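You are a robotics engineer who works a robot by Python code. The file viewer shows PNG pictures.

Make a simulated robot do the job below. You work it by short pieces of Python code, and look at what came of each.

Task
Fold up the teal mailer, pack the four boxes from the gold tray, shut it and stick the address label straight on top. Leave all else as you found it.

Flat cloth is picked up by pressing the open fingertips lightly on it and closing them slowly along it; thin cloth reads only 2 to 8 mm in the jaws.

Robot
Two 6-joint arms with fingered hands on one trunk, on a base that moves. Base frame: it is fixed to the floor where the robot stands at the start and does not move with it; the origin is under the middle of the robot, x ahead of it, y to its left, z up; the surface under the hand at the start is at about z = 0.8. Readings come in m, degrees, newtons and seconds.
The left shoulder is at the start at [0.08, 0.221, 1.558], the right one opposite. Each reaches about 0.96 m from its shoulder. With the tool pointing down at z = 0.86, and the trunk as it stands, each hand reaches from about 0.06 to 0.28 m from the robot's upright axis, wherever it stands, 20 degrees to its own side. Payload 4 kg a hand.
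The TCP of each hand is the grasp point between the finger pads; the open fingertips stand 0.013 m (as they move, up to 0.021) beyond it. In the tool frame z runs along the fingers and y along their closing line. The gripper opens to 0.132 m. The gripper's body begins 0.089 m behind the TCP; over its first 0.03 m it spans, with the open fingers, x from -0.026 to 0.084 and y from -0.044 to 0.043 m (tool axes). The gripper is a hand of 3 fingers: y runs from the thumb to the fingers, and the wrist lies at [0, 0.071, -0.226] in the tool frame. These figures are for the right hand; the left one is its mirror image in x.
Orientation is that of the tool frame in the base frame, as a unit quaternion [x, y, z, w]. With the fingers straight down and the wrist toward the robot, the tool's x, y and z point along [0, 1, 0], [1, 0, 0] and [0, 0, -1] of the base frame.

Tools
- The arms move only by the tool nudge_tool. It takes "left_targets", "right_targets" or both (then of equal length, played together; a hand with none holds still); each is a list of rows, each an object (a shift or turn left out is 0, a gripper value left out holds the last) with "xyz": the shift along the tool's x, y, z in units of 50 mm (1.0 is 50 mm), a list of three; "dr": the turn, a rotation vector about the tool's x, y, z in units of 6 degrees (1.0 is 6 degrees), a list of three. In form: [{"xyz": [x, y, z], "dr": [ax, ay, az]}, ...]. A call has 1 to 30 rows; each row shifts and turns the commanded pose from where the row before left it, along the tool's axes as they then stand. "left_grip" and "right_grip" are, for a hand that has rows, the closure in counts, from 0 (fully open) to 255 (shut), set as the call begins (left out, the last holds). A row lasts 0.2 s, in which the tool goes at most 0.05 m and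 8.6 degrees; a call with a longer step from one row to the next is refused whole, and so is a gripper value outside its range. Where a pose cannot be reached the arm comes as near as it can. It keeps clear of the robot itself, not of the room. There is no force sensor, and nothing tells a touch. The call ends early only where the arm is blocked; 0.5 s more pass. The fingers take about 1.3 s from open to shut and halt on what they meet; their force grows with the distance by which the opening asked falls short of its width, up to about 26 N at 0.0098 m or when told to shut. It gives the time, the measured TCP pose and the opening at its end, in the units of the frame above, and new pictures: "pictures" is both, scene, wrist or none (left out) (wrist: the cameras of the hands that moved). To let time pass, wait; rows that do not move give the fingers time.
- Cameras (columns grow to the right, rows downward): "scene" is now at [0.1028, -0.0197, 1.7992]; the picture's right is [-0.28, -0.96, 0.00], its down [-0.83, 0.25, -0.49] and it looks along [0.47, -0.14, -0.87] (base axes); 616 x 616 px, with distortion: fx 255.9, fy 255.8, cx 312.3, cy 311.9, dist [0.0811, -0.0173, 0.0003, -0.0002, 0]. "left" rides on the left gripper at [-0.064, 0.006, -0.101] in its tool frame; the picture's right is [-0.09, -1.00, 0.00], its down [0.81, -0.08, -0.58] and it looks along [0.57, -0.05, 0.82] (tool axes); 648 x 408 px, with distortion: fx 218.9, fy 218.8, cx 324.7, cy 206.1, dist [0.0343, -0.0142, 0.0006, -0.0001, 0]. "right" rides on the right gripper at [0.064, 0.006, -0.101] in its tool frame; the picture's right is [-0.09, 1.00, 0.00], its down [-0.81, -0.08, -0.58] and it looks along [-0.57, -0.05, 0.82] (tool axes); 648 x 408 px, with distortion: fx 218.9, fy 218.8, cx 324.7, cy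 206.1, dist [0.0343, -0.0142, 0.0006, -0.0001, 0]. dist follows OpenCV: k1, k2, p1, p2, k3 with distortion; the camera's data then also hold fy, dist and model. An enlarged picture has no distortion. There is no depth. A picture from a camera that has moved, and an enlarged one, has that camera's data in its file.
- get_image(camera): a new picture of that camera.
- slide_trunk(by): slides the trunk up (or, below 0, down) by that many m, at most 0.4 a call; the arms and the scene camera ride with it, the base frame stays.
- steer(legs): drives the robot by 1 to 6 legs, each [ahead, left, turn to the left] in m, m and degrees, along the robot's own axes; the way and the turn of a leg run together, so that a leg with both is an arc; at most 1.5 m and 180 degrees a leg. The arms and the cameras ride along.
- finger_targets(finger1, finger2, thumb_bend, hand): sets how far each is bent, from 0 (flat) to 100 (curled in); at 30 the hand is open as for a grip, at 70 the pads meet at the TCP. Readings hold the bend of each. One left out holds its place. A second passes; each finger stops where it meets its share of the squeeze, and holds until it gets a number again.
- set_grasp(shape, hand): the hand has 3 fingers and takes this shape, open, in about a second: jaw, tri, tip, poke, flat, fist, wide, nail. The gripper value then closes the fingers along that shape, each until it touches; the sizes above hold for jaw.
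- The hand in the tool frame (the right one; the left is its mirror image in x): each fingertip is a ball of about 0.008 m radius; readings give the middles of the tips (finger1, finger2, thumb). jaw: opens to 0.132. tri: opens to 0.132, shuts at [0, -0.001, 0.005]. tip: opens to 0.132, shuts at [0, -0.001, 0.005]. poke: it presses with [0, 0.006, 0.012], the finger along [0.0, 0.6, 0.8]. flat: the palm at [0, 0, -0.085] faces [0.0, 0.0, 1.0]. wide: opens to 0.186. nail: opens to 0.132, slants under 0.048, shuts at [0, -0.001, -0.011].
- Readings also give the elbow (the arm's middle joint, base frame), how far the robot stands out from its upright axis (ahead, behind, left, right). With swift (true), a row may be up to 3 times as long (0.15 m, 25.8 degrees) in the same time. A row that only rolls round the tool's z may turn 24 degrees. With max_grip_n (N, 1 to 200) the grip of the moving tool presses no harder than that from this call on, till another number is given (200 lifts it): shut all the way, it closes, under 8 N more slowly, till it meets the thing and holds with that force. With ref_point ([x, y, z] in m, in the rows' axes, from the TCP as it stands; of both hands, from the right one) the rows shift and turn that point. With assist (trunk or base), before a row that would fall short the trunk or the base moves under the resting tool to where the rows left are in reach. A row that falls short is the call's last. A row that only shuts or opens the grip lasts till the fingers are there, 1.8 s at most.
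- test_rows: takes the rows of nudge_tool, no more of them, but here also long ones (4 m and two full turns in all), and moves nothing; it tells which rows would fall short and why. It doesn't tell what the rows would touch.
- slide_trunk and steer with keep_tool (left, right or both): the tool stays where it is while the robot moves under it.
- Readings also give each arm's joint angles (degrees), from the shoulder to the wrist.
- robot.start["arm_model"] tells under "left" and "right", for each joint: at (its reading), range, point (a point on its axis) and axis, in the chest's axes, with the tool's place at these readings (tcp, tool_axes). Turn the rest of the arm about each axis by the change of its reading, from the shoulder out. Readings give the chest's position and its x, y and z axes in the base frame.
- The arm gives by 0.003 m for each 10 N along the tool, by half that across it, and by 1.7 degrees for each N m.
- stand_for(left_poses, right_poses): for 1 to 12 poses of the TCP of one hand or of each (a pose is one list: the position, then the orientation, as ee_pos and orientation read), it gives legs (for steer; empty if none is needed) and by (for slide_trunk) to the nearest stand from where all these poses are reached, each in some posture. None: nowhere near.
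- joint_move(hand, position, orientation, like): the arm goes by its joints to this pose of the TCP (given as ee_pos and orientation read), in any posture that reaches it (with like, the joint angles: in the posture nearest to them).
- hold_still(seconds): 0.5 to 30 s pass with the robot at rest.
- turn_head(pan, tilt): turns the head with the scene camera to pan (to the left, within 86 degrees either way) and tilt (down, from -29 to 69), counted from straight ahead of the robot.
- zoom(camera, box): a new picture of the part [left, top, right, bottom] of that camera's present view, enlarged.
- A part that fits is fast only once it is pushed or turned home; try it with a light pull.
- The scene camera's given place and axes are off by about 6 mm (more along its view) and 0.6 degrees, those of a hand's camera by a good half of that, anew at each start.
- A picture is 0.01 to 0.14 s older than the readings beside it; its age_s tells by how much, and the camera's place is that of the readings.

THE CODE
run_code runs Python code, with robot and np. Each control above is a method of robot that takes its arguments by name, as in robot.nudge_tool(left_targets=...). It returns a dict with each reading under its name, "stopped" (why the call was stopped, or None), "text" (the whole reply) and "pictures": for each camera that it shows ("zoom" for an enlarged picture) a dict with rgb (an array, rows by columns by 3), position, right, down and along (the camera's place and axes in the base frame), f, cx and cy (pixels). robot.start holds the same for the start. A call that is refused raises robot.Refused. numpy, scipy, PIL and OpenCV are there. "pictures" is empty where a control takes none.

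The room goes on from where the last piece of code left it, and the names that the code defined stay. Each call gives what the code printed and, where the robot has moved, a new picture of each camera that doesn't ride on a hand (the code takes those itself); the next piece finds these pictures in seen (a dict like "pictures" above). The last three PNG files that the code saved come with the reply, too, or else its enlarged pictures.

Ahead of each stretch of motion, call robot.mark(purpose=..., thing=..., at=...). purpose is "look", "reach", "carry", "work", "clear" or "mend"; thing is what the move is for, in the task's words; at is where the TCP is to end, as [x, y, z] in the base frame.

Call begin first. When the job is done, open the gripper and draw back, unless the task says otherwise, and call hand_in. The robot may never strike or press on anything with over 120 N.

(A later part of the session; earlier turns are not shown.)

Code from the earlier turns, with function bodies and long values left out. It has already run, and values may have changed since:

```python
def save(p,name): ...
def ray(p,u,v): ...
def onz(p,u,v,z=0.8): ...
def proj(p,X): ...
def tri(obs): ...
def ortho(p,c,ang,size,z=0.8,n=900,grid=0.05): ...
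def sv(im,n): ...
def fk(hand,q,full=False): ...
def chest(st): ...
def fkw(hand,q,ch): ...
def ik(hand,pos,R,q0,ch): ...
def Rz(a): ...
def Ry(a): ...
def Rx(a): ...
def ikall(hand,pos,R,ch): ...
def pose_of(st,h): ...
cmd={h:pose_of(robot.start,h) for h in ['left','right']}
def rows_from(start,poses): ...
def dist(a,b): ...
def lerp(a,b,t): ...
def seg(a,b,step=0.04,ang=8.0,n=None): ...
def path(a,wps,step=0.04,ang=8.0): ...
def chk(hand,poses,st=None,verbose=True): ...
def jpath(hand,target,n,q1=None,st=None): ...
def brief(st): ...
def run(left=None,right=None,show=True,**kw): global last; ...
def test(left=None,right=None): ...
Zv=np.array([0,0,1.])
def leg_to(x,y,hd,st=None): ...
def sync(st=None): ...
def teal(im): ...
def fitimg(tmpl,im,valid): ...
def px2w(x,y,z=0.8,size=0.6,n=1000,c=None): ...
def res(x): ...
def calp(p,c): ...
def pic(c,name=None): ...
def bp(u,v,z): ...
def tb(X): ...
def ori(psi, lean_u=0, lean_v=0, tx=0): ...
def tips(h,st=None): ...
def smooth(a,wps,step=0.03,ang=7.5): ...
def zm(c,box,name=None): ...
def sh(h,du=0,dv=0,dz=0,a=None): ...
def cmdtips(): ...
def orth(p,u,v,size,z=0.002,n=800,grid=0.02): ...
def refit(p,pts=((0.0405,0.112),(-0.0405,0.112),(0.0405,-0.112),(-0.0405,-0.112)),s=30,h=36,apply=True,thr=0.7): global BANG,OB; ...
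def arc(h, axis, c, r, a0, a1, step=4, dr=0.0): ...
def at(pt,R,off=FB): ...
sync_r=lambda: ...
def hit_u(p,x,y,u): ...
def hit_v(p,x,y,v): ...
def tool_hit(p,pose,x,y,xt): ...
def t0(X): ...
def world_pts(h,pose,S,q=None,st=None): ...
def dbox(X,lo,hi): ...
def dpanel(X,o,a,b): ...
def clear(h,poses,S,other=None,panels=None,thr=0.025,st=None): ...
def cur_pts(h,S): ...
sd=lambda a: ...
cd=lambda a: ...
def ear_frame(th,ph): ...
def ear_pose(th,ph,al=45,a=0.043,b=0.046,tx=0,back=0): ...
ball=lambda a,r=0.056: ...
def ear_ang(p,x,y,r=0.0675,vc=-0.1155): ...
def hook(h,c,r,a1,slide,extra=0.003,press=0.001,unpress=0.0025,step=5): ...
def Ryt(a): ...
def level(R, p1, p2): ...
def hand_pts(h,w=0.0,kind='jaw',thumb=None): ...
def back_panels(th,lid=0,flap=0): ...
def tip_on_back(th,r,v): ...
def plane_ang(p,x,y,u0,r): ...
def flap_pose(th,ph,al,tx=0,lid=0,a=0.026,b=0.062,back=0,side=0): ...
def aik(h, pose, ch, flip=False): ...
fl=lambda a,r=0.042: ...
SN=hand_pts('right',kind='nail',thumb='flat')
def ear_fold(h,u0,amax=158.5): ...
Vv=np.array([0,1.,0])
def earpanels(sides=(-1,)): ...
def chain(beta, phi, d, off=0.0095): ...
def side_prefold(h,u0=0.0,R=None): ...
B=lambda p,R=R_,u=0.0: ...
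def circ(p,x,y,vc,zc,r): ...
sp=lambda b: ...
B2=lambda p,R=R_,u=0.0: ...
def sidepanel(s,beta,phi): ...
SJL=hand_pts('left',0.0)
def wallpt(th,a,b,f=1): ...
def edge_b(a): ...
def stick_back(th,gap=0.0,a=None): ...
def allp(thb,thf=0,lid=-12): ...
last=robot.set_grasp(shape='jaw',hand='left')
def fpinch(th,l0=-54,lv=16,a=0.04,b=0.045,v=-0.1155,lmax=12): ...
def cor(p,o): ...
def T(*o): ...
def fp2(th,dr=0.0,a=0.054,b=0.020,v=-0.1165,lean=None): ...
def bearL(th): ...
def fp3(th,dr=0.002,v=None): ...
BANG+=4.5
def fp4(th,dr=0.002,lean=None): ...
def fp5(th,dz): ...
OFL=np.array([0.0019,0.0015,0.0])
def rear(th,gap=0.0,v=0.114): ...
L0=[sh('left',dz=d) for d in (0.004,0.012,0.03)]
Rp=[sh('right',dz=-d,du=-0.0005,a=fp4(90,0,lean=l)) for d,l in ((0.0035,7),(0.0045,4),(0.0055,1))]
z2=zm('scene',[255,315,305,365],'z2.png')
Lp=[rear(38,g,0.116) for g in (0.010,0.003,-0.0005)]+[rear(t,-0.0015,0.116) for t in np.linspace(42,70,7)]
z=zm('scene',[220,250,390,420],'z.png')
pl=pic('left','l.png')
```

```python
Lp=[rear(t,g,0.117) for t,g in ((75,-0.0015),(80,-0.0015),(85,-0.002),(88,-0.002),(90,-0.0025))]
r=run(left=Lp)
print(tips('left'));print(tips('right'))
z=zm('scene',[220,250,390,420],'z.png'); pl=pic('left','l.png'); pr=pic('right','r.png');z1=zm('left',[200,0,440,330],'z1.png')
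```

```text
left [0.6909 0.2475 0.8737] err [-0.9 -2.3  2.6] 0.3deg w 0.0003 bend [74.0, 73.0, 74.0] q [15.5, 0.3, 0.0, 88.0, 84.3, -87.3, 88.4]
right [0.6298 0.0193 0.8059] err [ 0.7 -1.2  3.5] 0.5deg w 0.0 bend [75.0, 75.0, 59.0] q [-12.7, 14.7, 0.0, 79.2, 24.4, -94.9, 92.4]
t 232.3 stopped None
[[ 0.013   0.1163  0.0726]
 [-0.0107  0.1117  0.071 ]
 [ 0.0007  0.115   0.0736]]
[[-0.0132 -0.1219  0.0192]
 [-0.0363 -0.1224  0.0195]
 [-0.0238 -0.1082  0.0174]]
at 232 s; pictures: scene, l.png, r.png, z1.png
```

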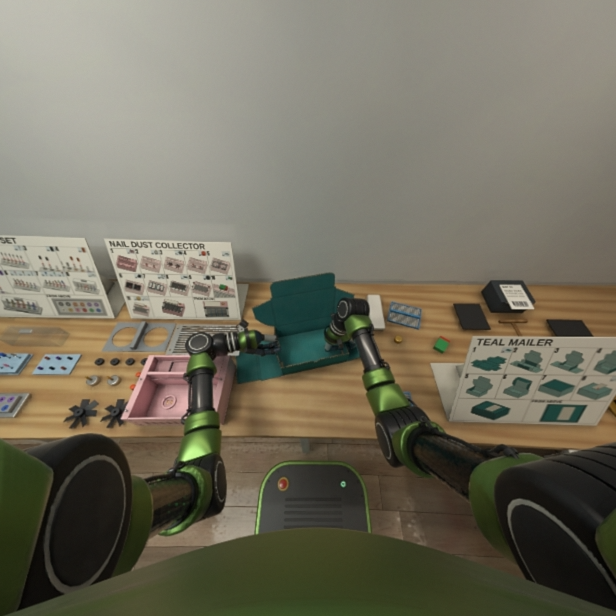

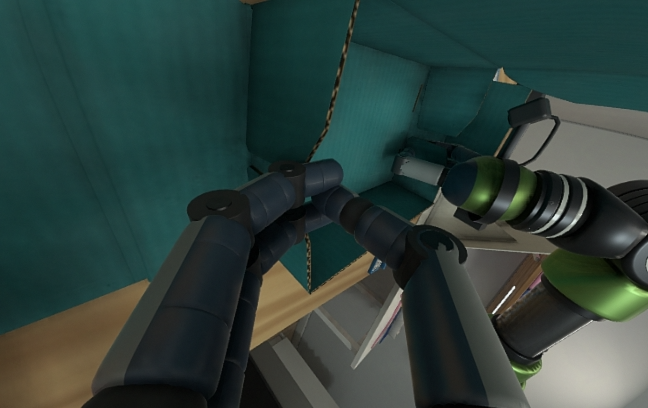

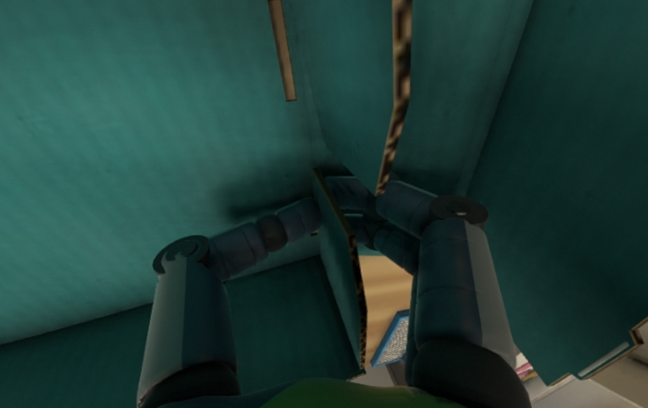

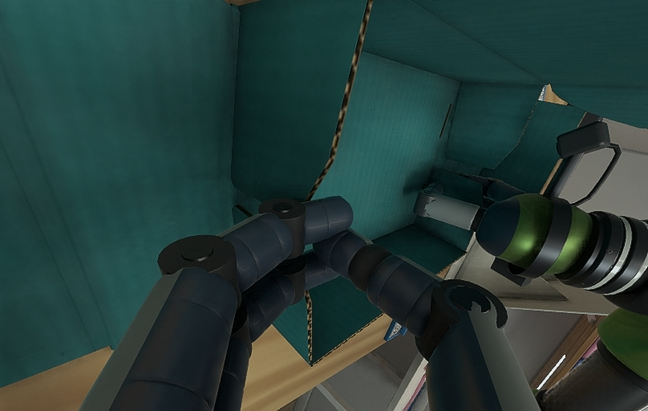

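```python
z=zm('scene',[220,250,390,420],'z.png'); z2=zm('scene',[255,320,305,370],'z2.png'); z3=zm('left',[240,120,360,300],'z3.png')
for v in (0.118,0.121,0.124): print(v,'ear corner',hit_v(pl,326,127,v),hit_v(pl,308,160,v),hit_v(pl,308,238,v))
print('BR ear corner',[hit_v(pr,401,100,v).round(4) for v in (-0.122,-0.125,-0.128)],[hit_u(pr,380,193,0.0045).round(4)])
```

```text
0.118 ear corner [0.0345 0.118  0.0693] [0.0158 0.118  0.0602] [-0.0307  0.118   0.0682]
0.121 ear corner [0.0354 0.121  0.0721] [0.0174 0.121  0.0634] [-0.0272  0.121   0.0711]
0.124 ear corner [0.0362 0.124  0.0749] [0.019  0.124  0.0666] [-0.0237  0.124   0.0739]
BR ear corner [array([ 0.0357, -0.122 ,  0.0704]), array([ 0.0345, -0.125 ,  0.0657]), array([ 0.0334, -0.128 ,  0.061 ])] [array([ 0.0045, -0.129 ,  0.0537])]
at 232 s; pictures: z.png, z2.png, z3.png
```

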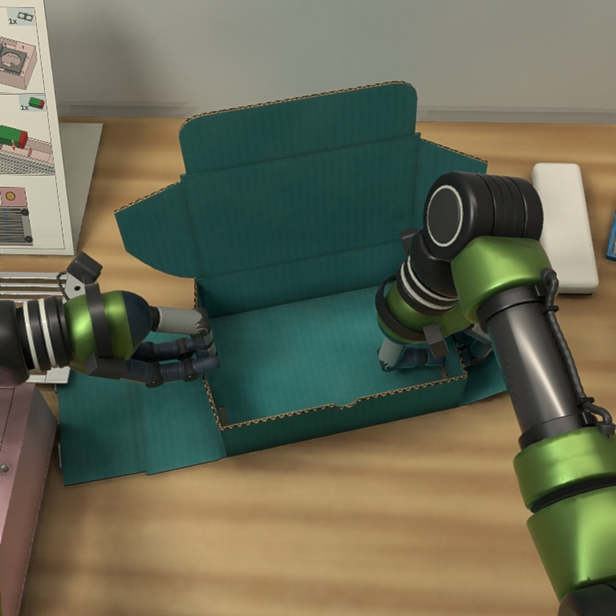

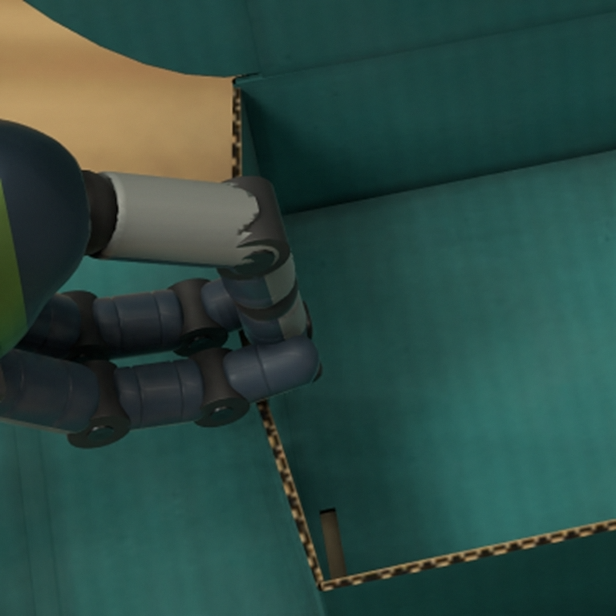

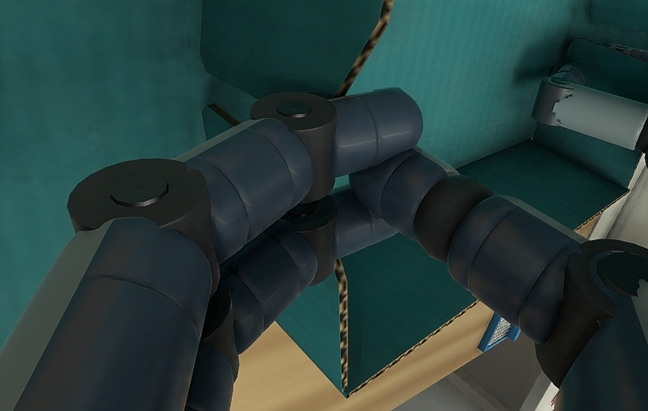

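```python
robot.mark(purpose='work',thing='left ears of the teal mailer (hold both walls up)',at=list(map(float,sh('left',0.0005,0,-0.006)[0])))
r=run(left=[sh('left',0.0002,0,-0.002),sh('left',0.0005,0,-0.004),sh('left',0.0005,0,-0.006)])
print(tips('left'));print(tips('right'))
z=zm('scene',[220,250,390,420],'z.png'); pl=pic('left','l.png'); pr=pic('right','r.png')
```

```text
left [0.6912 0.2482 0.8715] err [-1.1 -1.5  6.4] 0.4deg w 0.0003 bend [75.0, 75.0, 74.0] q [15.6, 0.5, 0.0, 87.1, 84.3, -87.4, 87.7]
right [0.6297 0.0193 0.8066] err [ 0.6 -1.2  4.2] 0.5deg w 0.0 bend [75.0, 75.0, 59.0] q [-12.7, 14.8, 0.0, 79.0, 24.4, -94.8, 92.3]
t 233.4 stopped None
[[ 0.0126  0.1143  0.0735]
 [-0.0098  0.1134  0.0716]
 [ 0.0009  0.1157  0.0714]]
[[-0.0133 -0.1219  0.0199]
 [-0.0364 -0.1224  0.0202]
 [-0.0239 -0.1082  0.0181]]
at 233 s; pictures: scene, z.png, l.png, r.png
```

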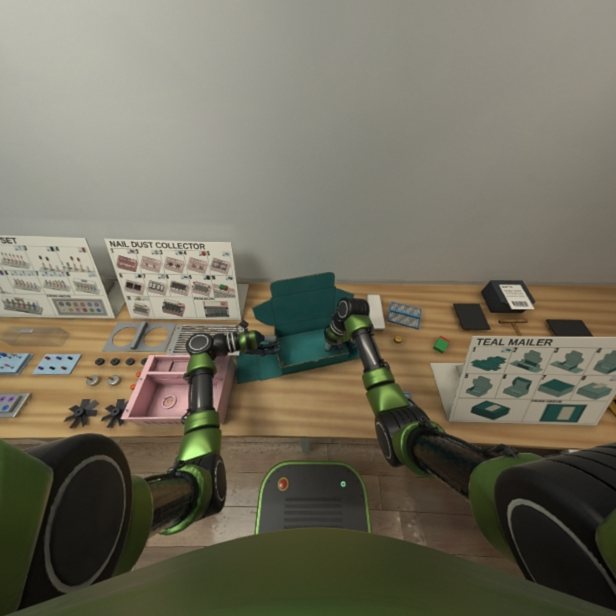

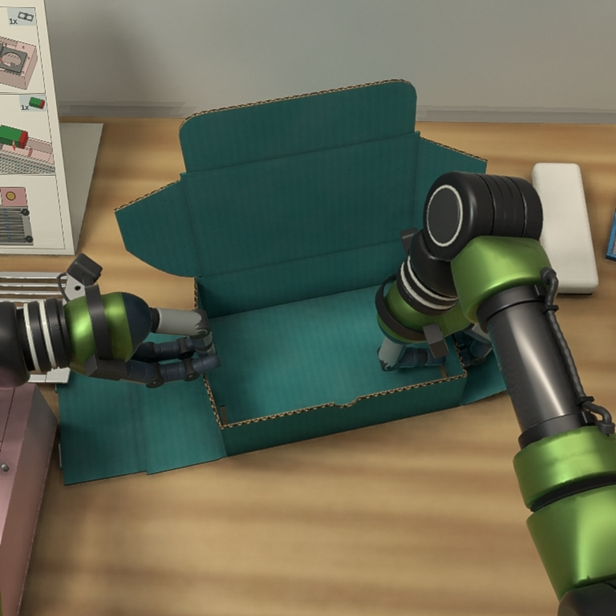

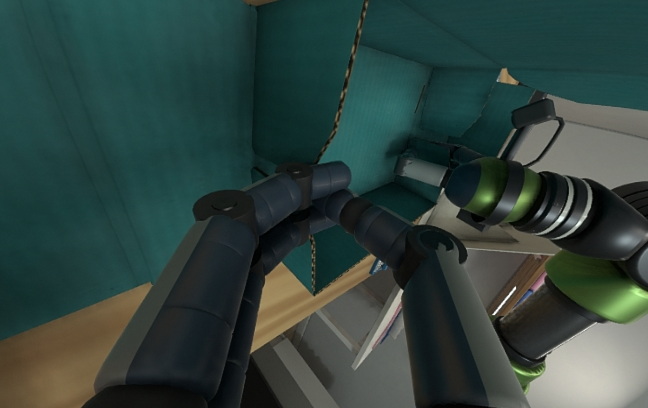

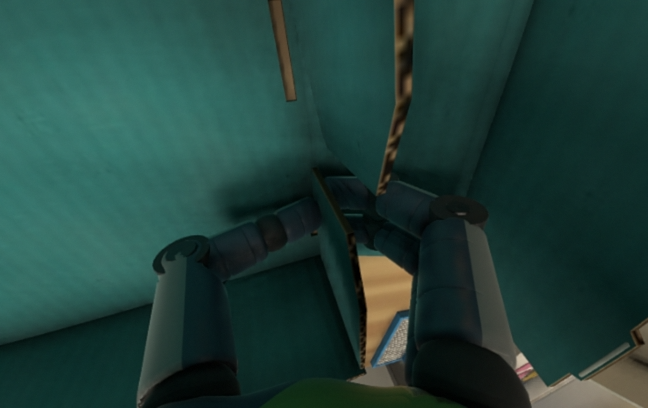

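```python
print('lid top',plane_ang(z,297,99,0.0765,0.289)[0],'lid end R',plane_ang(z,420,132,0.0765,0.222)[0],'lid end L',plane_ang(z,181,174,0.0765,0.222)[0], 'crease L',plane_ang(z,196,277,0.0765,0.0725)[0])
for u in (0.075,0.085,0.095): print(u,'flap R top corner',hit_u(z,487,160,u).round(4),'flap L', hit_u(z,116,211,u).round(4))
print('flapR low (left cam)',hit_u(pl,502,68,0.083).round(4),[hit_v(pl,616,107,v).round(4) for v in (-0.16,-0.17)],[hit_v(pl,520,85,v).round(4) for v in (-0.13,-0.15)])
print('inner tip',[hit_u(pr,x,y,u).round(4) for x,y,u in ((583,374,-0.0565),(628,345,-0.0245),(540,385,-0.07))])
print(SN.round(4)); print(last['right_fingertips'])
```

```text
lid top (array([0.0987, 0.0024, 0.2892]), 85.6) lid end R (array([ 0.0968, -0.1075,  0.2221]), 84.7) lid end L (array([0.0955, 0.1079, 0.2223]), 85.1) crease L (array([0.0841, 0.1146, 0.0732]), 84.0)
0.075 flap R top corner [ 0.075  -0.1674  0.1925] flap L [0.075  0.1675 0.2129]
0.085 flap R top corner [ 0.085  -0.1725  0.1791] flap L [0.085  0.1692 0.1999]
0.095 flap R top corner [ 0.095  -0.1776  0.1657] flap L [0.095  0.1708 0.1869]
flapR low (left cam) [ 0.083  -0.1143  0.0741] [array([ 0.0674, -0.16  ,  0.1697]), array([ 0.0677, -0.17  ,  0.1706])] [array([ 0.0718, -0.13  ,  0.0933]), array([ 0.0727, -0.15  ,  0.0906])]
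inner tip [array([-0.0565, -0.1859,  0.1031]), array([-0.0245, -0.1758,  0.1036]), array([-0.07  , -0.1785,  0.1   ])]
[[ 0.012   0.023  -0.011   0.008 ]
 [ 0.012   0.0325 -0.0175  0.0088]
 [ 0.012   0.042  -0.024   0.0095]
 [ 0.012   0.042  -0.024   0.0095]
 [ 0.012   0.0495 -0.0385  0.0107]
 [ 0.012   0.057  -0.053   0.012 ]
 [ 0.012   0.057  -0.053   0.012 ]
 [ 0.012   0.042  -0.074   0.0125]
 [ 0.012   0.027  -0.095   0.013 ]
 [-0.012   0.023  -0.011   0.008 ]
 [-0.012   0.0325 -0.0175  0.0088]
 [-0.012   0.042  -0.024   0.0095]
 [-0.012   0.042  -0.024   0.0095]
 [-0.012   0.0495 -0.0385  0.0107]
 [-0.012   0.057  -0.053   0.012 ]
 [-0.012   0.057  -0.053   0.012 ]
 [-0.012   0.042  -0.074   0.0125]
 [-0.012   0.027  -0.095   0.013 ]
 [ 0.     -0.104  -0.0146  0.008 ]
 [ 0.     -0.0945 -0.0262  0.009 ]
 [ 0.     -0.085  -0.0378  0.01  ]
 [ 0.     -0.0755 -0.0494  0.011 ]
 [ 0.     -0.066  -0.061   0.012 ]
 [ 0.     -0.066  -0.061   0.012 ]
 [ 0.     -0.055  -0.0695  0.0122]
 [ 0.     -0.044  -0.078   0.0125]
 [ 0.     -0.033  -0.0865  0.0128]
 [ 0.     -0.022  -0.095   0.013 ]
 [ 0.      0.012  -0.115   0.03  ]
 [ 0.     -0.012  -0.115   0.03  ]
 [ 0.      0.015  -0.145   0.042 ]
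 [ 0.      0.04   -0.185   0.042 ]
 [ 0.      0.071  -0.226   0.058 ]
 [ 0.068   0.007  -0.108   0.018 ]
 [ 0.045   0.007  -0.125   0.012 ]
 [-0.045  -0.005  -0.16    0.02  ]]
[[0.0115, 0.0069, -0.0122], [-0.0116, 0.0073, -0.0118], [0.0009, -0.0069, -0.0139]]
at 233 s; pictures: none, as the robot has not moved
```

```python
FJ=np.array([0,0.033,0.005])
SR5=hand_pts('right',0.05,'jaw')
ch=chest(last)
for lean in (25,35,45,55):
    for lu in (-10,-25):
        p=at((0,-0.1175-0.081,0.036),ori(-90,lu,-lean),FJ)
        q,s=aik('right',p,ch); print(lean,lu,q.round(),round(s,3),end=' | ')
        clear('right',[p],SR5,thr=0.04)
```

```text
25 -10 [  11.   21.   67.   64. -107.   69.] 0.082 | right n 1 worst 0.0000 min [  11.   21.   67.   64. -107.   69.] max [  11.   21.   67.   64. -107.   69.] end [  11.   21.   67.   64. -107.   69.]
  clear (m,row,sphere): {'white': (0.0245, 0, 2), 'bench': (0.0259, 0, 9)} max joint step 
25 -25 [  14.   14.   75.   67. -103.   56.] 0.107 | right n 1 worst 0.0000 min [  14.   14.   75.   67. -103.   56.] max [  14.   14.   75.   67. -103.   56.] end [  14.   14.   75.   67. -103.   56.]
  clear (m,row,sphere): {'white': (0.0279, 0, 2), 'bench': (0.0229, 0, 9)} max joint step 
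35 -10 [  14.   25.   56.   71. -111.   65.] 0.053 | right n 1 worst 0.0000 min [  14.   25.   56.   71. -111.   65.] max [  14.   25.   56.   71. -111.   65.] end [  14.   25.   56.   71. -111.   65.]
  clear (m,row,sphere): {'white': (0.021, 0, 2), 'bench': (0.0259, 0, 9)} max joint step 
35 -25 [  16.   19.   64.   73. -110.   51.] 0.073 | right n 1 worst 0.0000 min [  16.   19.   64.   73. -110.   51.] max [  16.   19.   64.   73. -110.   51.] end [  16.   19.   64.   73. -110.   51.]
  clear (m,row,sphere): {'white': (0.0241, 0, 2), 'bench': (0.0229, 0, 9), 'easelR': (0.0381, 0, 37)} max joint step 
45 -10 [  16.   32.   39.   75. -115.   57.] 0.02 | right n 1 worst 0.0000 min [  16.   32.   39.   75. -115.   57.] max [  16.   32.   39.   75. -115.   57.] end [  16.   32.   39.   75. -115.   57.]
  clear (m,row,sphere): {'white': (0.0178, 0, 2), 'bench': (0.0259, 0, 9), 'easelR': (0.0298, 0, 38)} max joint step 
45 -25 [  18.   26.   49.   77. -116.   45.] 0.036 | right n 1 worst 0.0038 min [  18.   25.   50.   77. -115.   46.] max [  18.   25.   50.   77. -115.   46.] end [  18.   25.   50.   77. -115.   46.]
  clear (m,row,sphere): {'white': (0.0205, 0, 2), 'bench': (0.0229, 0, 9), 'easelR': (0.0297, 0, 37)} max joint step 
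55 -10 [  18.   44.   12.   76. -118.   44.] -0.014 | right n 1 worst 0.0101 min [  18.   47.    5.   73. -115.   39.] max [  18.   47.    5.   73. -115.   39.] end [  18.   47.    5.   73. -115.   39.]
  clear (m,row,sphere): {'white': (0.0136, 0, 4), 'bench': (0.0241, 0, 11), 'easelR': (0.0153, 0, 38)} max joint step 
55 -25 [  19.   42.   12.   73. -120.   26.] -0.003 | right n 1 worst 0.0129 min [  19.   47.    2.   70. -115.   21.] max [  19.   47.    2.   70. -115.   21.] end [  19.   47.    2.   70. -115.   21.]
  clear (m,row,sphere): {'white': (0.0171, 0, 4), 'bench': (0.0211, 0, 11), 'easelR': (0.0082, 0, 38)} max joint step
at 233 s; pictures: none, as the robot has not moved
```

```python
def hp2(h,fb,tbend):
    # fingers / thumb by bend numbers (jaw-like)
    Bs=[30,55,70]; g=lambda a:np.interp(fb,Bs,a)
    f=[(g([.074,.033,.008]),0.005),(g([.0665,.046,.024]),g([-.019,-.013,-.011])),(g([.056,.053,.040]),g([-.053,-.045,-.04]))]
    Bt=[0,30,55,70]; k=lambda a:np.interp(tbend,Bt,a)
    t=[(k([-.104,-.075,-.034,-.009]),k([-.0146,.004,.005,.004])),(k([-.066,-.057,-.057,-.042]),k([-.061,-.05,-.043,-.036]))]
    S=[]
    def link(a,b,ra,rb,n=3):
        for s in np.linspace(0,1,n): S.append(list(np.array(a)*(1-s)+np.array(b)*s)+[ra*(1-s)+rb*s])
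    for x in (0.012,-0.012):
        c_=[(x,)+p for p in f]+[(x,0.027,-0.095)]; rr=[.008,.0095,.012,.013]
        for i in range(3): link(c_[i],c_[i+1],rr[i],rr[i+1])
    c_=[(0,)+p for p in t]+[(0,-0.022,-0.095)]; rr=[.008,.012,.013]
    for i in range(2): link(c_[i],c_[i+1],rr[i],rr[i+1],5)
    S=np.r_[np.array(S),SN[28:]]
    if h=='left': S[:,0]*=-1
    return S
FO=np.array([0,0.016,0.005]); OFR=np.array([0.0005,0.002,-0.001])
def sidept(h,s,z_,lam,u=0.0,lu=-14,off=None):
    sg=-1 if h=='right' else 1
    return cor(at((u,sg*(0.1175+s),z_),ori(90*sg,lu,sg*lam),FO if off is None else off),OFR if h=='right' else OFL)
def ballsz(beta,d,n): return d*cd(beta)+n*sd(beta),0.001+d*sd(beta)-n*cd(beta)
def raise_path(h,betas,lam=32,**k):
    out=[]
    for b in betas:
        d=np.interp(b,[22,42,58,72,90],[0.0899,0.087,0.080,0.071,0.062]); n=np.interp(b,[22,42,58,72,90],[-0.0063,0.001,0.008,0.0095,0.0095])
        out.append(sidept(h,*ballsz(b,d,n),lam,**k))
    return out
S_f=hp2('right',65,0)
OL=cur_pts('left',SJL)
P0=cmd['right']
up=[(P0[0]-P0[1][:,2]*d,P0[1]) for d in (0.006,0.016,0.035,0.06,0.085,0.11)]
top=sidept('right',0.05,0.135,8,u=-0.012)
top2=sidept('right',0.098,0.10,28)
out=sidept('right',0.102,0.046,32)
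A1=up+path(up[-1],[top],0.025,7); A2=path(top,[top2,out],0.025,7)
def pans(b,ph,lid=True):
    d=sidepanel(-1,b,ph); d.update({k:v for k,v in back_panels(85,0,16).items() if 'ear' not in k}); 
    d['front']=(np.array([-0.0765,-0.115,0]),0.074*Zv,0.23*Vv); return d
clear('right',A1,hand_pts('right',0.025,'nail',None),other=OL,panels=pans(22,78))
clear('right',A2,S_f,other=OL,panels=pans(22,78))
bs=np.linspace(22,90,13)
clear('right',raise_path('right',bs),S_f,other=OL,panels=lambda i:pans(bs[i],78));
clear('right',raise_path('right',bs),S_f[18:],other=OL,panels=lambda i:pans(bs[i],78));
```

```text
right n 11 worst 0.0000 min [ -16.   13.   79.   24. -107.   86.] max [  4.  17.  99.  53. -94. 102.] end [   4.   13.   99.   53. -107.   86.]
  clear (m,row,sphere): {'bench': (0.005, 0, 18), 'outer-1': (0.0076, 0, 0), 'inner-1': (0.0142, 0, 14), 'lid': (0.024, 0, 33)} max joint step [4. 1. 3. 6. 3. 3.]
right n 6 worst 0.0000 min [   8.   15.   57.   59. -113.   60.] max [  17.   25.   92.   69. -109.   82.] end [  17.   25.   57.   68. -111.   60.]
  clear (m,row,sphere): {'white': (0.0221, 5, 1), 'inner-1': (0.0049, 0, 9)} max joint step [ 4.  4. 10.  6.  2.  5.]
right n 13 worst 0.0000 min [   8.   17.   59.   69. -110.   61.] max [  15.   24.   72.   72. -105.   70.] end [   8.   17.   72.   72. -105.   70.]
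  clear (m,row,sphere): {'white': (0.0237, 0, 2), 'outer-1': (-0.0012, 8, 0), 'inner-1': (-0.0011, 1, 9), 'flapR': (0.0158, 12, 33)} max joint step [1. 1. 2. 1. 1. 1.]
right n 13 worst 0.0000 min [   8.   17.   59.   69. -110.   61.] max [  15.   24.   72.   72. -105.   70.] end [   8.   17.   72.   72. -105.   70.]
  clear (m,row,sphere): {'inner-1': (0.0171, 3, 3), 'flapR': (0.0158, 12, 15)} max joint step [1. 1. 2. 1. 1. 1.]
at 233 s; pictures: none, as the robot has not moved
```

```python
top=sidept('right',0.055,0.14,10,u=-0.012); top2=sidept('right',0.10,0.115,28)
A1=[P0]+up+path(up[-1],[top],0.025,7); A2=path(top,[top2,out],0.025,7)
robot.mark(purpose='reach',thing='right side wall of the teal mailer',at=list(map(float,out[0])))
r=run(right=A1,right_grip=210,max_grip_n=200)
print(tips('left'))
z=zm('scene',[220,250,390,420],'z.png'); pl=pic('left','l.png'); pr=pic('right','r.png')
```

```text
left [0.6899 0.2476 0.8714] err [-2.4 -2.1  6.3] 0.3deg w 0.0003 bend [75.0, 75.0, 75.0] q [15.5, 0.4, 0.0, 87.2, 84.4, -87.3, 87.7]
right [ 0.634  -0.0214  0.9465] err [-1.4 -2.4  0. ] 0.2deg w 0.0231 bend [68.0, 69.0, 48.0] q [5.4, 13.1, 0.0, 99.6, 55.2, -108.7, 86.6]
t 237.2 stopped None
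[[ 0.0115  0.1136  0.0734]
 [-0.0114  0.1116  0.0733]
 [-0.0003  0.1149  0.0713]]
at 237 s; pictures: scene, z.png, l.png, r.png
```

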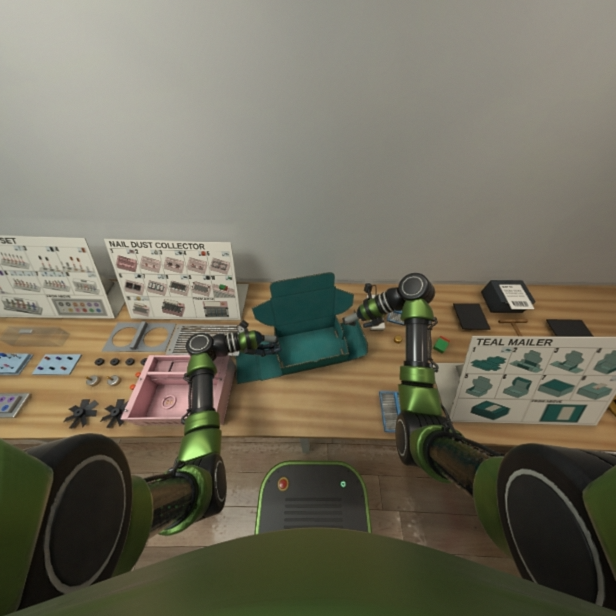

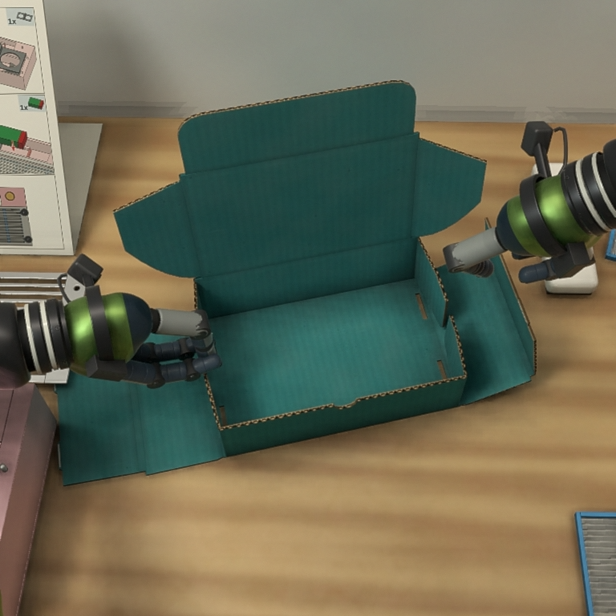

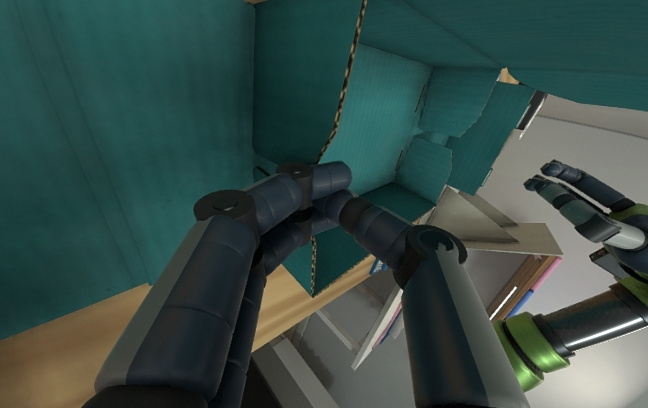

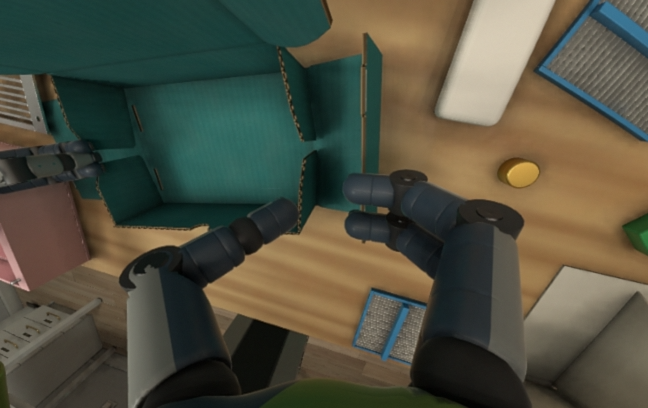

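```python
print('tip rear',T((pr,366,35),(z,487,219)),T((pr,366,35),(pl,534,91)))
print('tip front',T((z,534,340),(pl,476,193)))
print('spine rear',hit_u(pr,381,56,0.07).round(4),'spine front',hit_u(z,537,372,-0.07).round(4),hit_u(z,531,381,-0.0765).round(4))
print('flap',T((pr,331,27),(z,483,193)), hit_u(pr,300,46,0.078).round(4))
print('slots',tb(onz(z,421,307,0.802)),tb(onz(z,442,368,0.802)),tb(onz(pr,138,118,0.802)),tb(onz(pr,158,178,0.802)))
print('front top',plane_ang(z,466,376,-0.0765,0.0725)[0], T((z,466,376),(pr,299,234)),'back top',T((z,419,238),(pr,279,47)))
z1=zm('right',[250,10,420,250],'z1.png')
```

```text
tip rear (array([ 0.0744, -0.1812,  0.0959]), 0.0001) (array([ 0.0717, -0.1813,  0.1012]), 0.0014)
tip front (array([-0.0652, -0.1809,  0.1014]), 0.0027)
spine rear [ 0.07   -0.1916  0.0626] spine front [-0.07   -0.1945  0.0331] [-0.0765 -0.1866  0.0299]
flap (array([ 0.064 , -0.1675,  0.1543]), 0.0021) [ 0.078  -0.1342  0.078 ]
slots [ 0.0415 -0.1108  0.002 ] [-0.0317 -0.1126  0.002 ] [0.0412 0.1113 0.002 ] [-0.0385  0.1118  0.002 ]
front top (array([-0.0769, -0.1155,  0.0735]), 90.3) (array([-0.0776, -0.1163,  0.0739]), 0.001) back top (array([ 0.0817, -0.1152,  0.0712]), 0.001)
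at 237 s; pictures: z1.png
```

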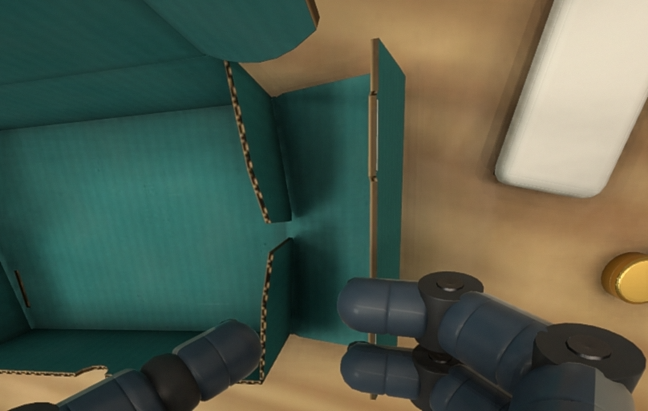

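```python
TT=np.array(last['right_fingertips'][2]); print(TT)
Rt=ori(-90,-14,-28)
th_=lambda u,v=-0.157,z_=0.136: cor(at((u,v,z_),Rt,TT),OFR)
B1=path(cmd['right'],[th_(0.03,-0.157,0.14)],0.02,6)+path(th_(0.03,-0.157,0.14),[th_(0.052)],0.012)+path(th_(0.052),[th_(0.106,-0.156,0.132)],0.009)
clear('right',B1,hand_pts('right',0.025,'nail'),other=OL,panels={k:v for k,v in pans(21,78).items() if k in('inner-1','outer-1')})
robot.mark(purpose='work',thing='right flap of the lid (out of the side wall\'s way)',at=list(map(float,B1[-1][0])))
r=run(left=[sh('left',dz=-0.0015)],right=B1)
z=zm('scene',[220,250,390,420],'z.png'); pl=pic('left','l.png'); pr=pic('right','r.png')
print('slots',tb(onz(z,421,307,0.802)))
```

```text
[-0.0001 -0.0215 -0.0122]
right n 12 worst 0.0000 min [   7.   17.   41.   60. -108.   63.] max [  10.   41.   90.   69. -101.   83.] end [   8.   41.   41.   67. -101.   63.]
  clear (m,row,sphere): {'inner-1': (0.0068, 7, 9)} max joint step [ 2.  5. 11.  5.  1.  5.]
left [0.69   0.2478 0.8694] err [-2.3 -1.9  5.8] 0.3deg w 0.0003 bend [76.0, 76.0, 75.0] q [15.5, 0.4, 0.0, 87.1, 84.4, -87.3, 87.5]
right [ 0.7546 -0.0507  0.9117] err [-2.7 -1.4  0.9] 0.7deg w 0.0225 bend [68.0, 69.0, 48.0] q [7.9, 39.8, 0.0, 43.9, 66.8, -101.9, 63.7]
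t 240.1 stopped None
slots [ 0.0416 -0.111   0.002 ]
at 240 s; pictures: scene, z.png, l.png, r.png
```

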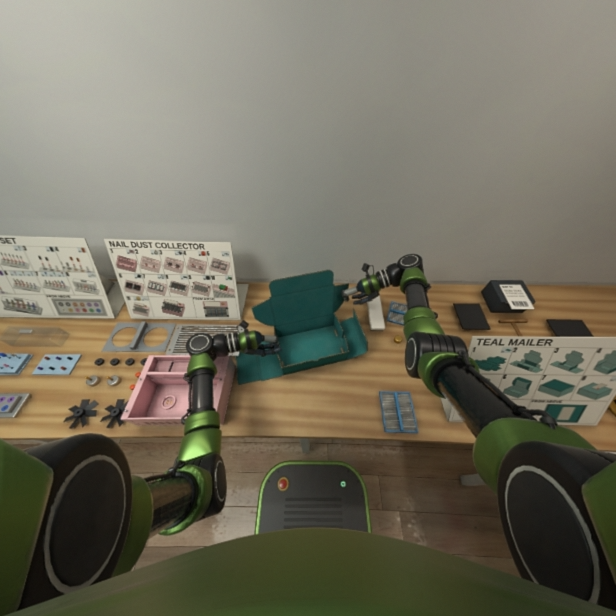

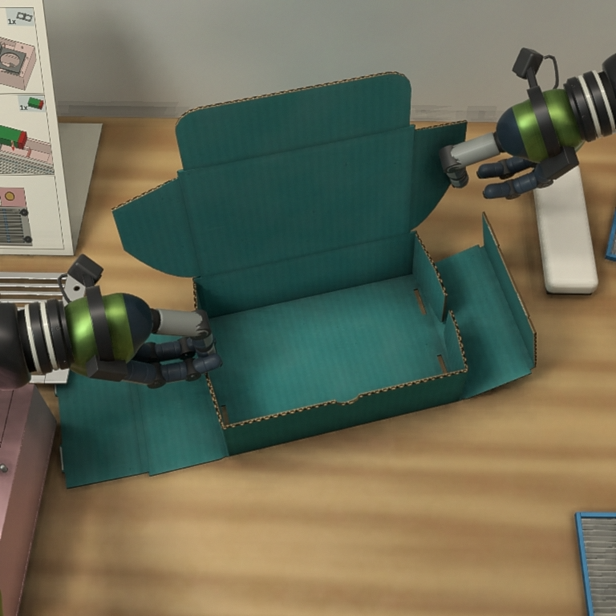

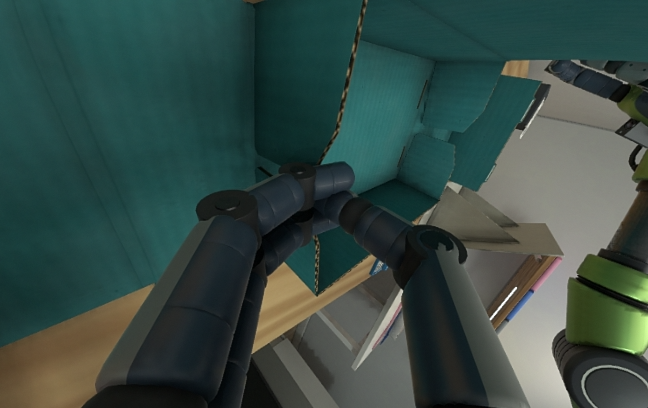

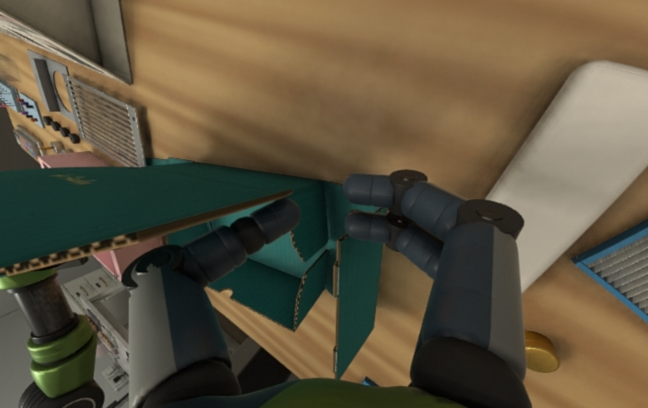

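```python
a=tb(onz(z,420,302,0.802)); b=tb(onz(z,441,362,0.802)); c=tb(onz(z,468,397,0.802)); d=tb(onz(z,229,455,0.802)); print(a,b,c,d)
top2=sidept('right',0.108,0.11,30)
B2=path(cmd['right'],[th_(0.05,-0.160,0.138),top2],0.022,6)
robot.mark(purpose='reach',thing='right side wall of the teal mailer',at=list(map(float,out[0])))
r=run(right=B2,show=False)
r=robot.finger_targets(finger1=65,finger2=65,thumb_bend=0,hand='right'); last=r
print(r['right_fingertips'],r['right_bend'])
z=zm('scene',[220,250,390,420],'z.png'); pl=pic('left','l.png'); pr=pic('right','r.png')
```

```text
[ 0.0477 -0.1116  0.002 ] [-0.0249 -0.1136  0.002 ] [-0.0678 -0.129   0.002 ] [-0.0757  0.112   0.002 ]
[[0.0123, 0.016, 0.0052], [-0.0118, 0.0156, 0.0053], [0.0009, -0.0761, 0.0002]] [65.0, 66.0, 36.0]
at 244 s; pictures: scene, z.png, l.png, r.png
```

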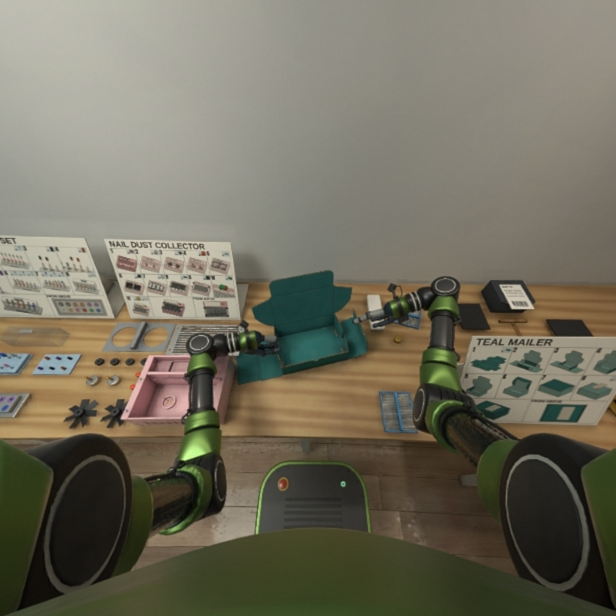

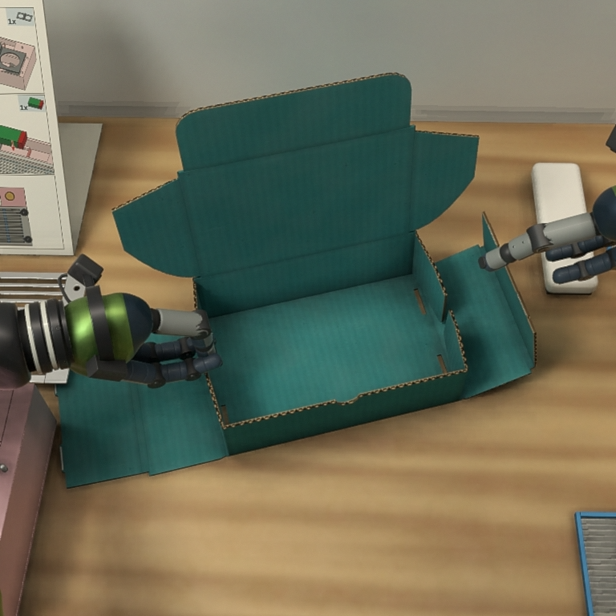

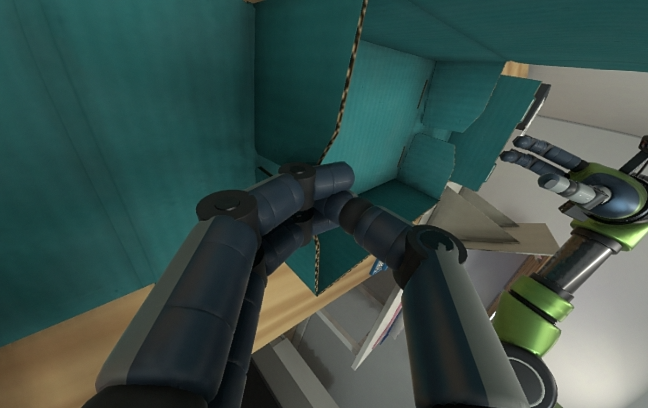

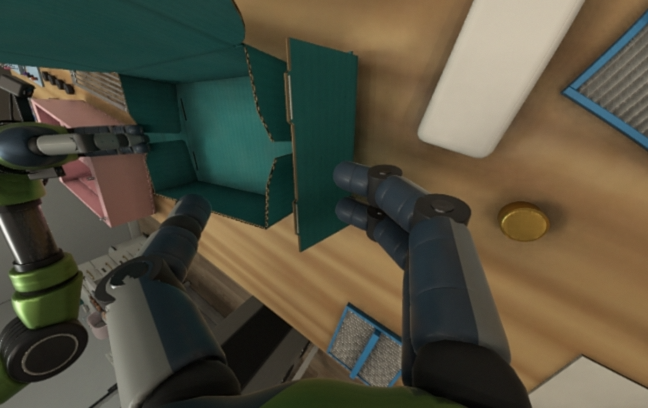

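```python
OB=bp(0.0035,0.0,0); BANG+=1.5
print('slots',tb(onz(z,420,302,0.802)),tb(onz(z,441,362,0.802)),tb(onz(z,224,414,0.802)))
print('front top R',T((z,466,370),(pr,266,228)),'front top L',plane_ang(z,223,426,-0.0765,0.0725)[0],'back top R',T((z,416,232),(pr,245,45)))
print('flap corner',T((z,474,177),(pr,244,30)))
print('tip rear',T((pr,289,39),(z,484,213)),T((pr,289,39),(pl,538,82)),'tip front',T((pr,301,250),(pl,477,192)),'spine rear',hit_u(pr,357,55,0.07).round(4))
print(tips('left'))
```

```text
slots [ 0.041  -0.1128  0.002 ] [-0.0316 -0.1129  0.002 ] [-0.0339  0.1113  0.002 ]
front top R (array([-0.0788, -0.1159,  0.0742]), 0.001) front top L (array([-0.0775,  0.1128,  0.0735]), 90.8) back top R (array([ 0.0826, -0.1157,  0.0733]), 0.0001)
flap corner (array([ 0.0789, -0.1735,  0.1345]), 0.0111)
tip rear (array([ 0.0714, -0.1811,  0.1006]), 0.0006) (array([ 0.0718, -0.1798,  0.0992]), 0.0006) tip front (array([-0.0695, -0.1829,  0.1014]), 0.0003) spine rear [ 0.07   -0.2046  0.0573]
[[ 0.0112  0.113   0.0734]
 [-0.0121  0.1117  0.0724]
 [-0.0009  0.1161  0.0686]]
at 244 s; pictures: none, as the robot has not moved
```

```python
out=sidept('right',0.100,0.046,32)
A2=path(cmd['right'],[out],0.022,7)+path(out,[sidept('right',0.084,0.0405,32)],0.008)
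robot.mark(purpose='work',thing='right side wall of the teal mailer',at=list(map(float,raise_path('right',[90])[0][0])))
r=run(right=A2+raise_path('right',np.linspace(24,60,7)))
print(tips('right'),last['right_fingertips'])
z=zm('scene',[220,250,390,420],'z.png'); pl=pic('left','l.png'); pr=pic('right','r.png')
```

```text
left [0.6906 0.2457 0.8694] err [-1.7 -4.   5.8] 0.3deg w 0.0003 bend [76.0, 76.0, 75.0] q [15.5, 0.6, 0.0, 86.7, 84.4, -87.2, 87.4]
right [ 0.6534 -0.0242  0.8822] err [-0.8 -6.9  5.8] 0.6deg w 0.1084 bend [64.0, 66.0, 4.0] q [11.6, 21.3, 0.0, 68.2, 70.6, -110.0, 68.1]
t 246.9 stopped None
[[ 0.0119 -0.1694  0.0717]
 [-0.0122 -0.1706  0.0685]
 [-0.0195 -0.0776  0.1469]] [[0.0117, 0.0169, 0.0057], [-0.0125, 0.0165, 0.0029], [-0.0004, -0.1035, -0.0151]]
at 247 s; pictures: scene, z.png, l.png, r.png
```

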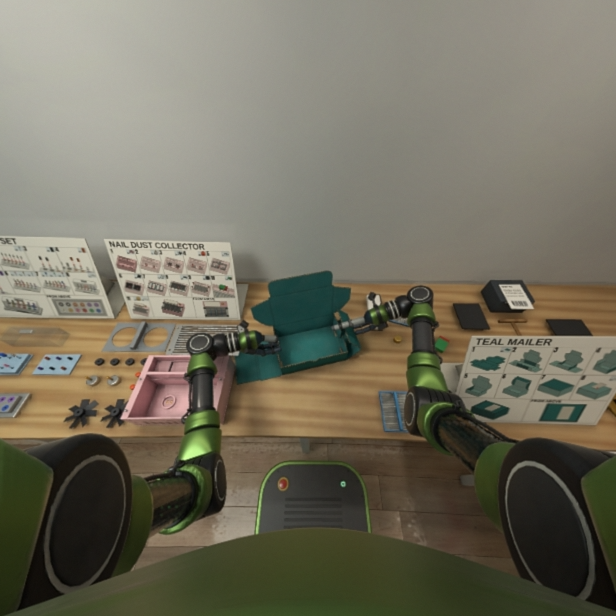

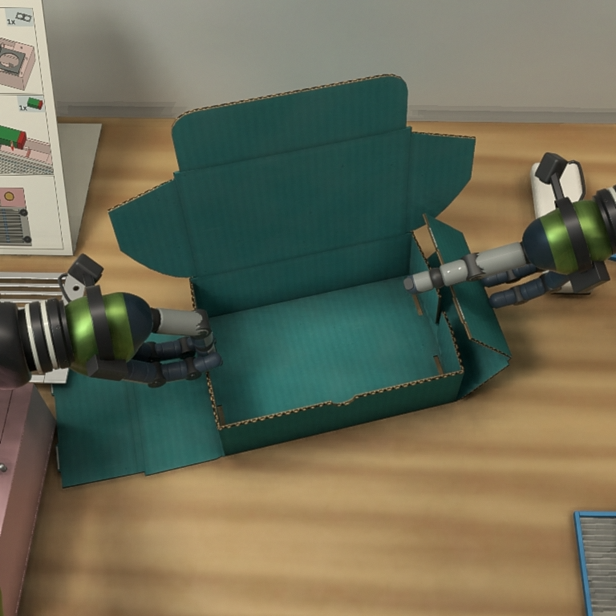

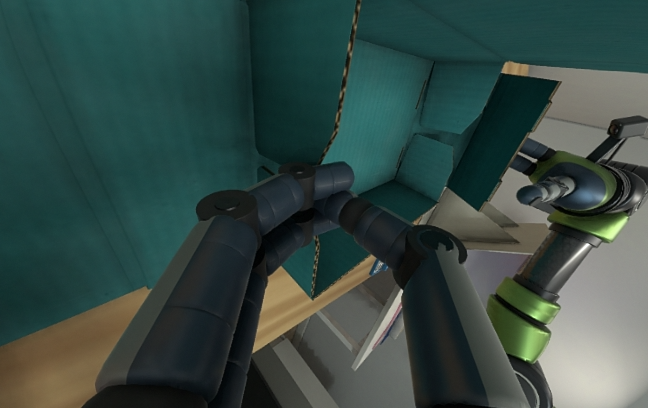

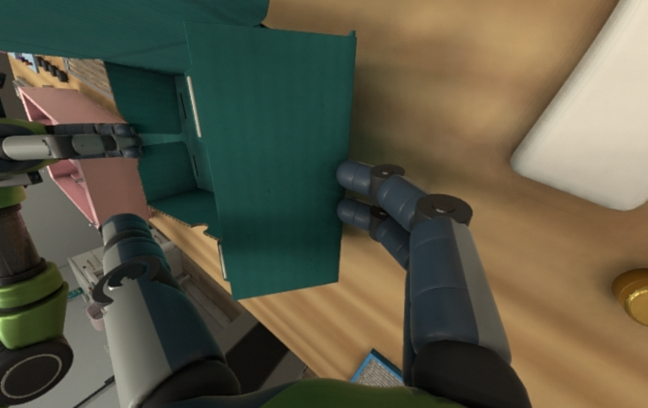

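```python
print('slots',tb(onz(z,436,364,0.802)),tb(onz(z,220,414,0.802)),'corners',tb(onz(z,224,454,0.802)),tb(onz(z,463,397,0.802)))
print('front top R',plane_ang(z,461,371,-0.0765,0.0725)[0],'L',plane_ang(z,219,427,-0.0765,0.0725)[0])
print('spine front',T((z,510,357),(pr,338,283)),'spine rear',hit_u(pr,355,33,0.0765).round(4),'tip rear',T((pr,186,25),(pl,561,83)),'tip front',T((pr,233,299),(pl,479,211)))
z1=zm('scene',[325,300,385,360],'z1.png'); z2=zm('left',[400,40,600,240],'z2.png');z3=zm('scene',[200,330,270,400],'z3.png')
```

```text
slots [-0.033  -0.1081  0.002 ] [-0.0333  0.1144  0.002 ] corners [-0.0748  0.1178  0.002 ] [-0.0742 -0.1231  0.002 ]
front top R (array([-0.0782, -0.1116,  0.0736]), 91.4) L (array([-0.078 ,  0.1157,  0.0735]), 91.2)
spine front (array([-0.0733, -0.1647,  0.0664]), 0.0019) spine rear [ 0.0765 -0.1648  0.0665] tip rear (array([ 0.0708, -0.1194,  0.121 ]), 0.0004) tip front (array([-0.0687, -0.1202,  0.1203]), 0.0011)
at 247 s; pictures: z1.png, z2.png, z3.png
```

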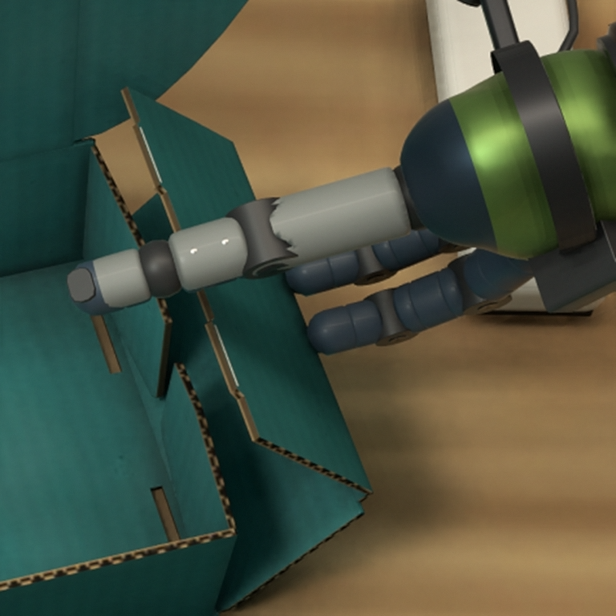

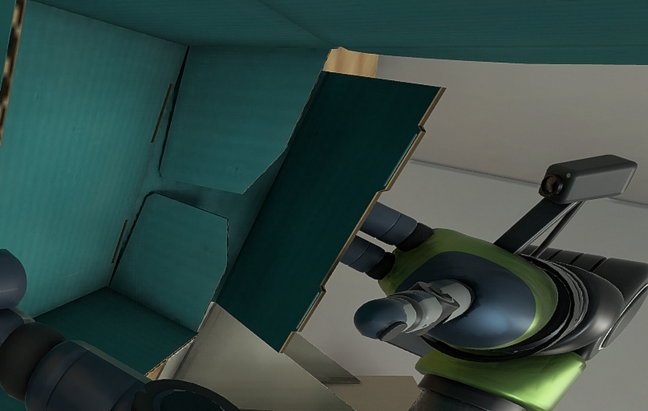

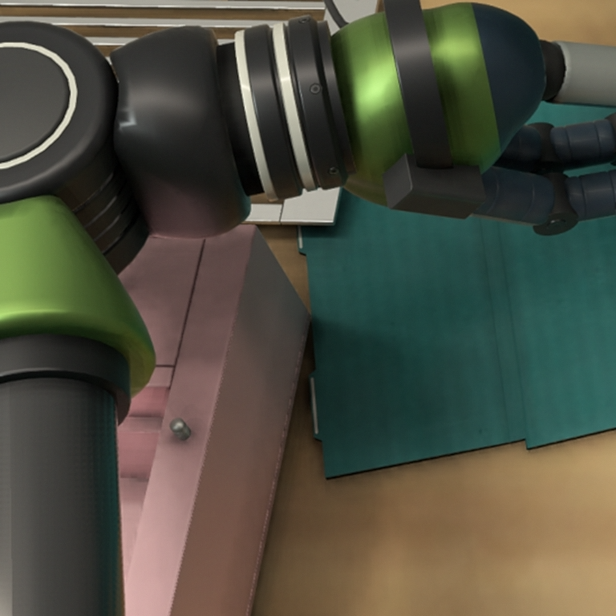

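```python
OB=bp(0,0.0037,0)
print('white corner',tb(onz(z,547,290,0.805)),tb(onz(z,595,290,0.805)))
def push_path(h,betas,d0=0.064,d1=0.056,b0=26,lam=32,**k):
    return [sidept(h,*ballsz(b,np.interp(b,[b0,90],[d0,d1]),0.0095),lam,**k) for b in betas]
C1=[sidept('right',s,z_,32,u=-0.004) for s,z_ in ((0.058,0.066),(0.066,0.059),(0.074,0.049),(0.082,0.038),(0.082,0.028),(0.074,0.021),(0.066,0.020))]
C2=push_path('right',np.linspace(27,70,8),u=-0.004)
clear('right',C1+C2,S_f,other=OL)
```

```text
white corner [ 0.0201 -0.2521  0.005 ] [ 0.0077 -0.3017  0.005 ]
right n 15 worst 0.0000 min [   9.   20.   53.   67. -110.   57.] max [  14.   26.   67.   71. -106.   67.] end [   9.   20.   67.   71. -106.   66.]
  clear (m,row,sphere): {'white': (0.0128, 5, 4), 'bench': (0.0079, 6, 9)} max joint step [1. 1. 4. 1. 1. 3.]
at 247 s; pictures: none, as the robot has not moved
```

```python
robot.mark(purpose='mend',thing='right side wall of the teal mailer',at=list(map(float,C1[-1][0])))
r=run(right=C1+C2)
print(tips('right'))
z=zm('scene',[220,250,390,420],'z.png'); pl=pic('left','l.png'); pr=pic('right','r.png')
```

```text
left [0.6907 0.2457 0.8693] err [-1.6 -4.   5.7] 0.3deg w 0.0003 bend [76.0, 76.0, 75.0] q [15.5, 0.5, 0.0, 86.9, 84.4, -87.3, 87.5]
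right [ 0.651  -0.0027  0.8653] err [-1.9 -7.   1.2] 1.0deg w 0.1135 bend [61.0, 63.0, 0.0] q [9.4, 19.1, 0.0, 68.8, 70.2, -107.1, 67.8]
t 250.4 stopped None
[[ 0.0075 -0.156   0.0511]
 [-0.0159 -0.1551  0.0473]
 [-0.0234 -0.06    0.1301]]
at 250 s; pictures: scene, z.png, l.png, r.png
```

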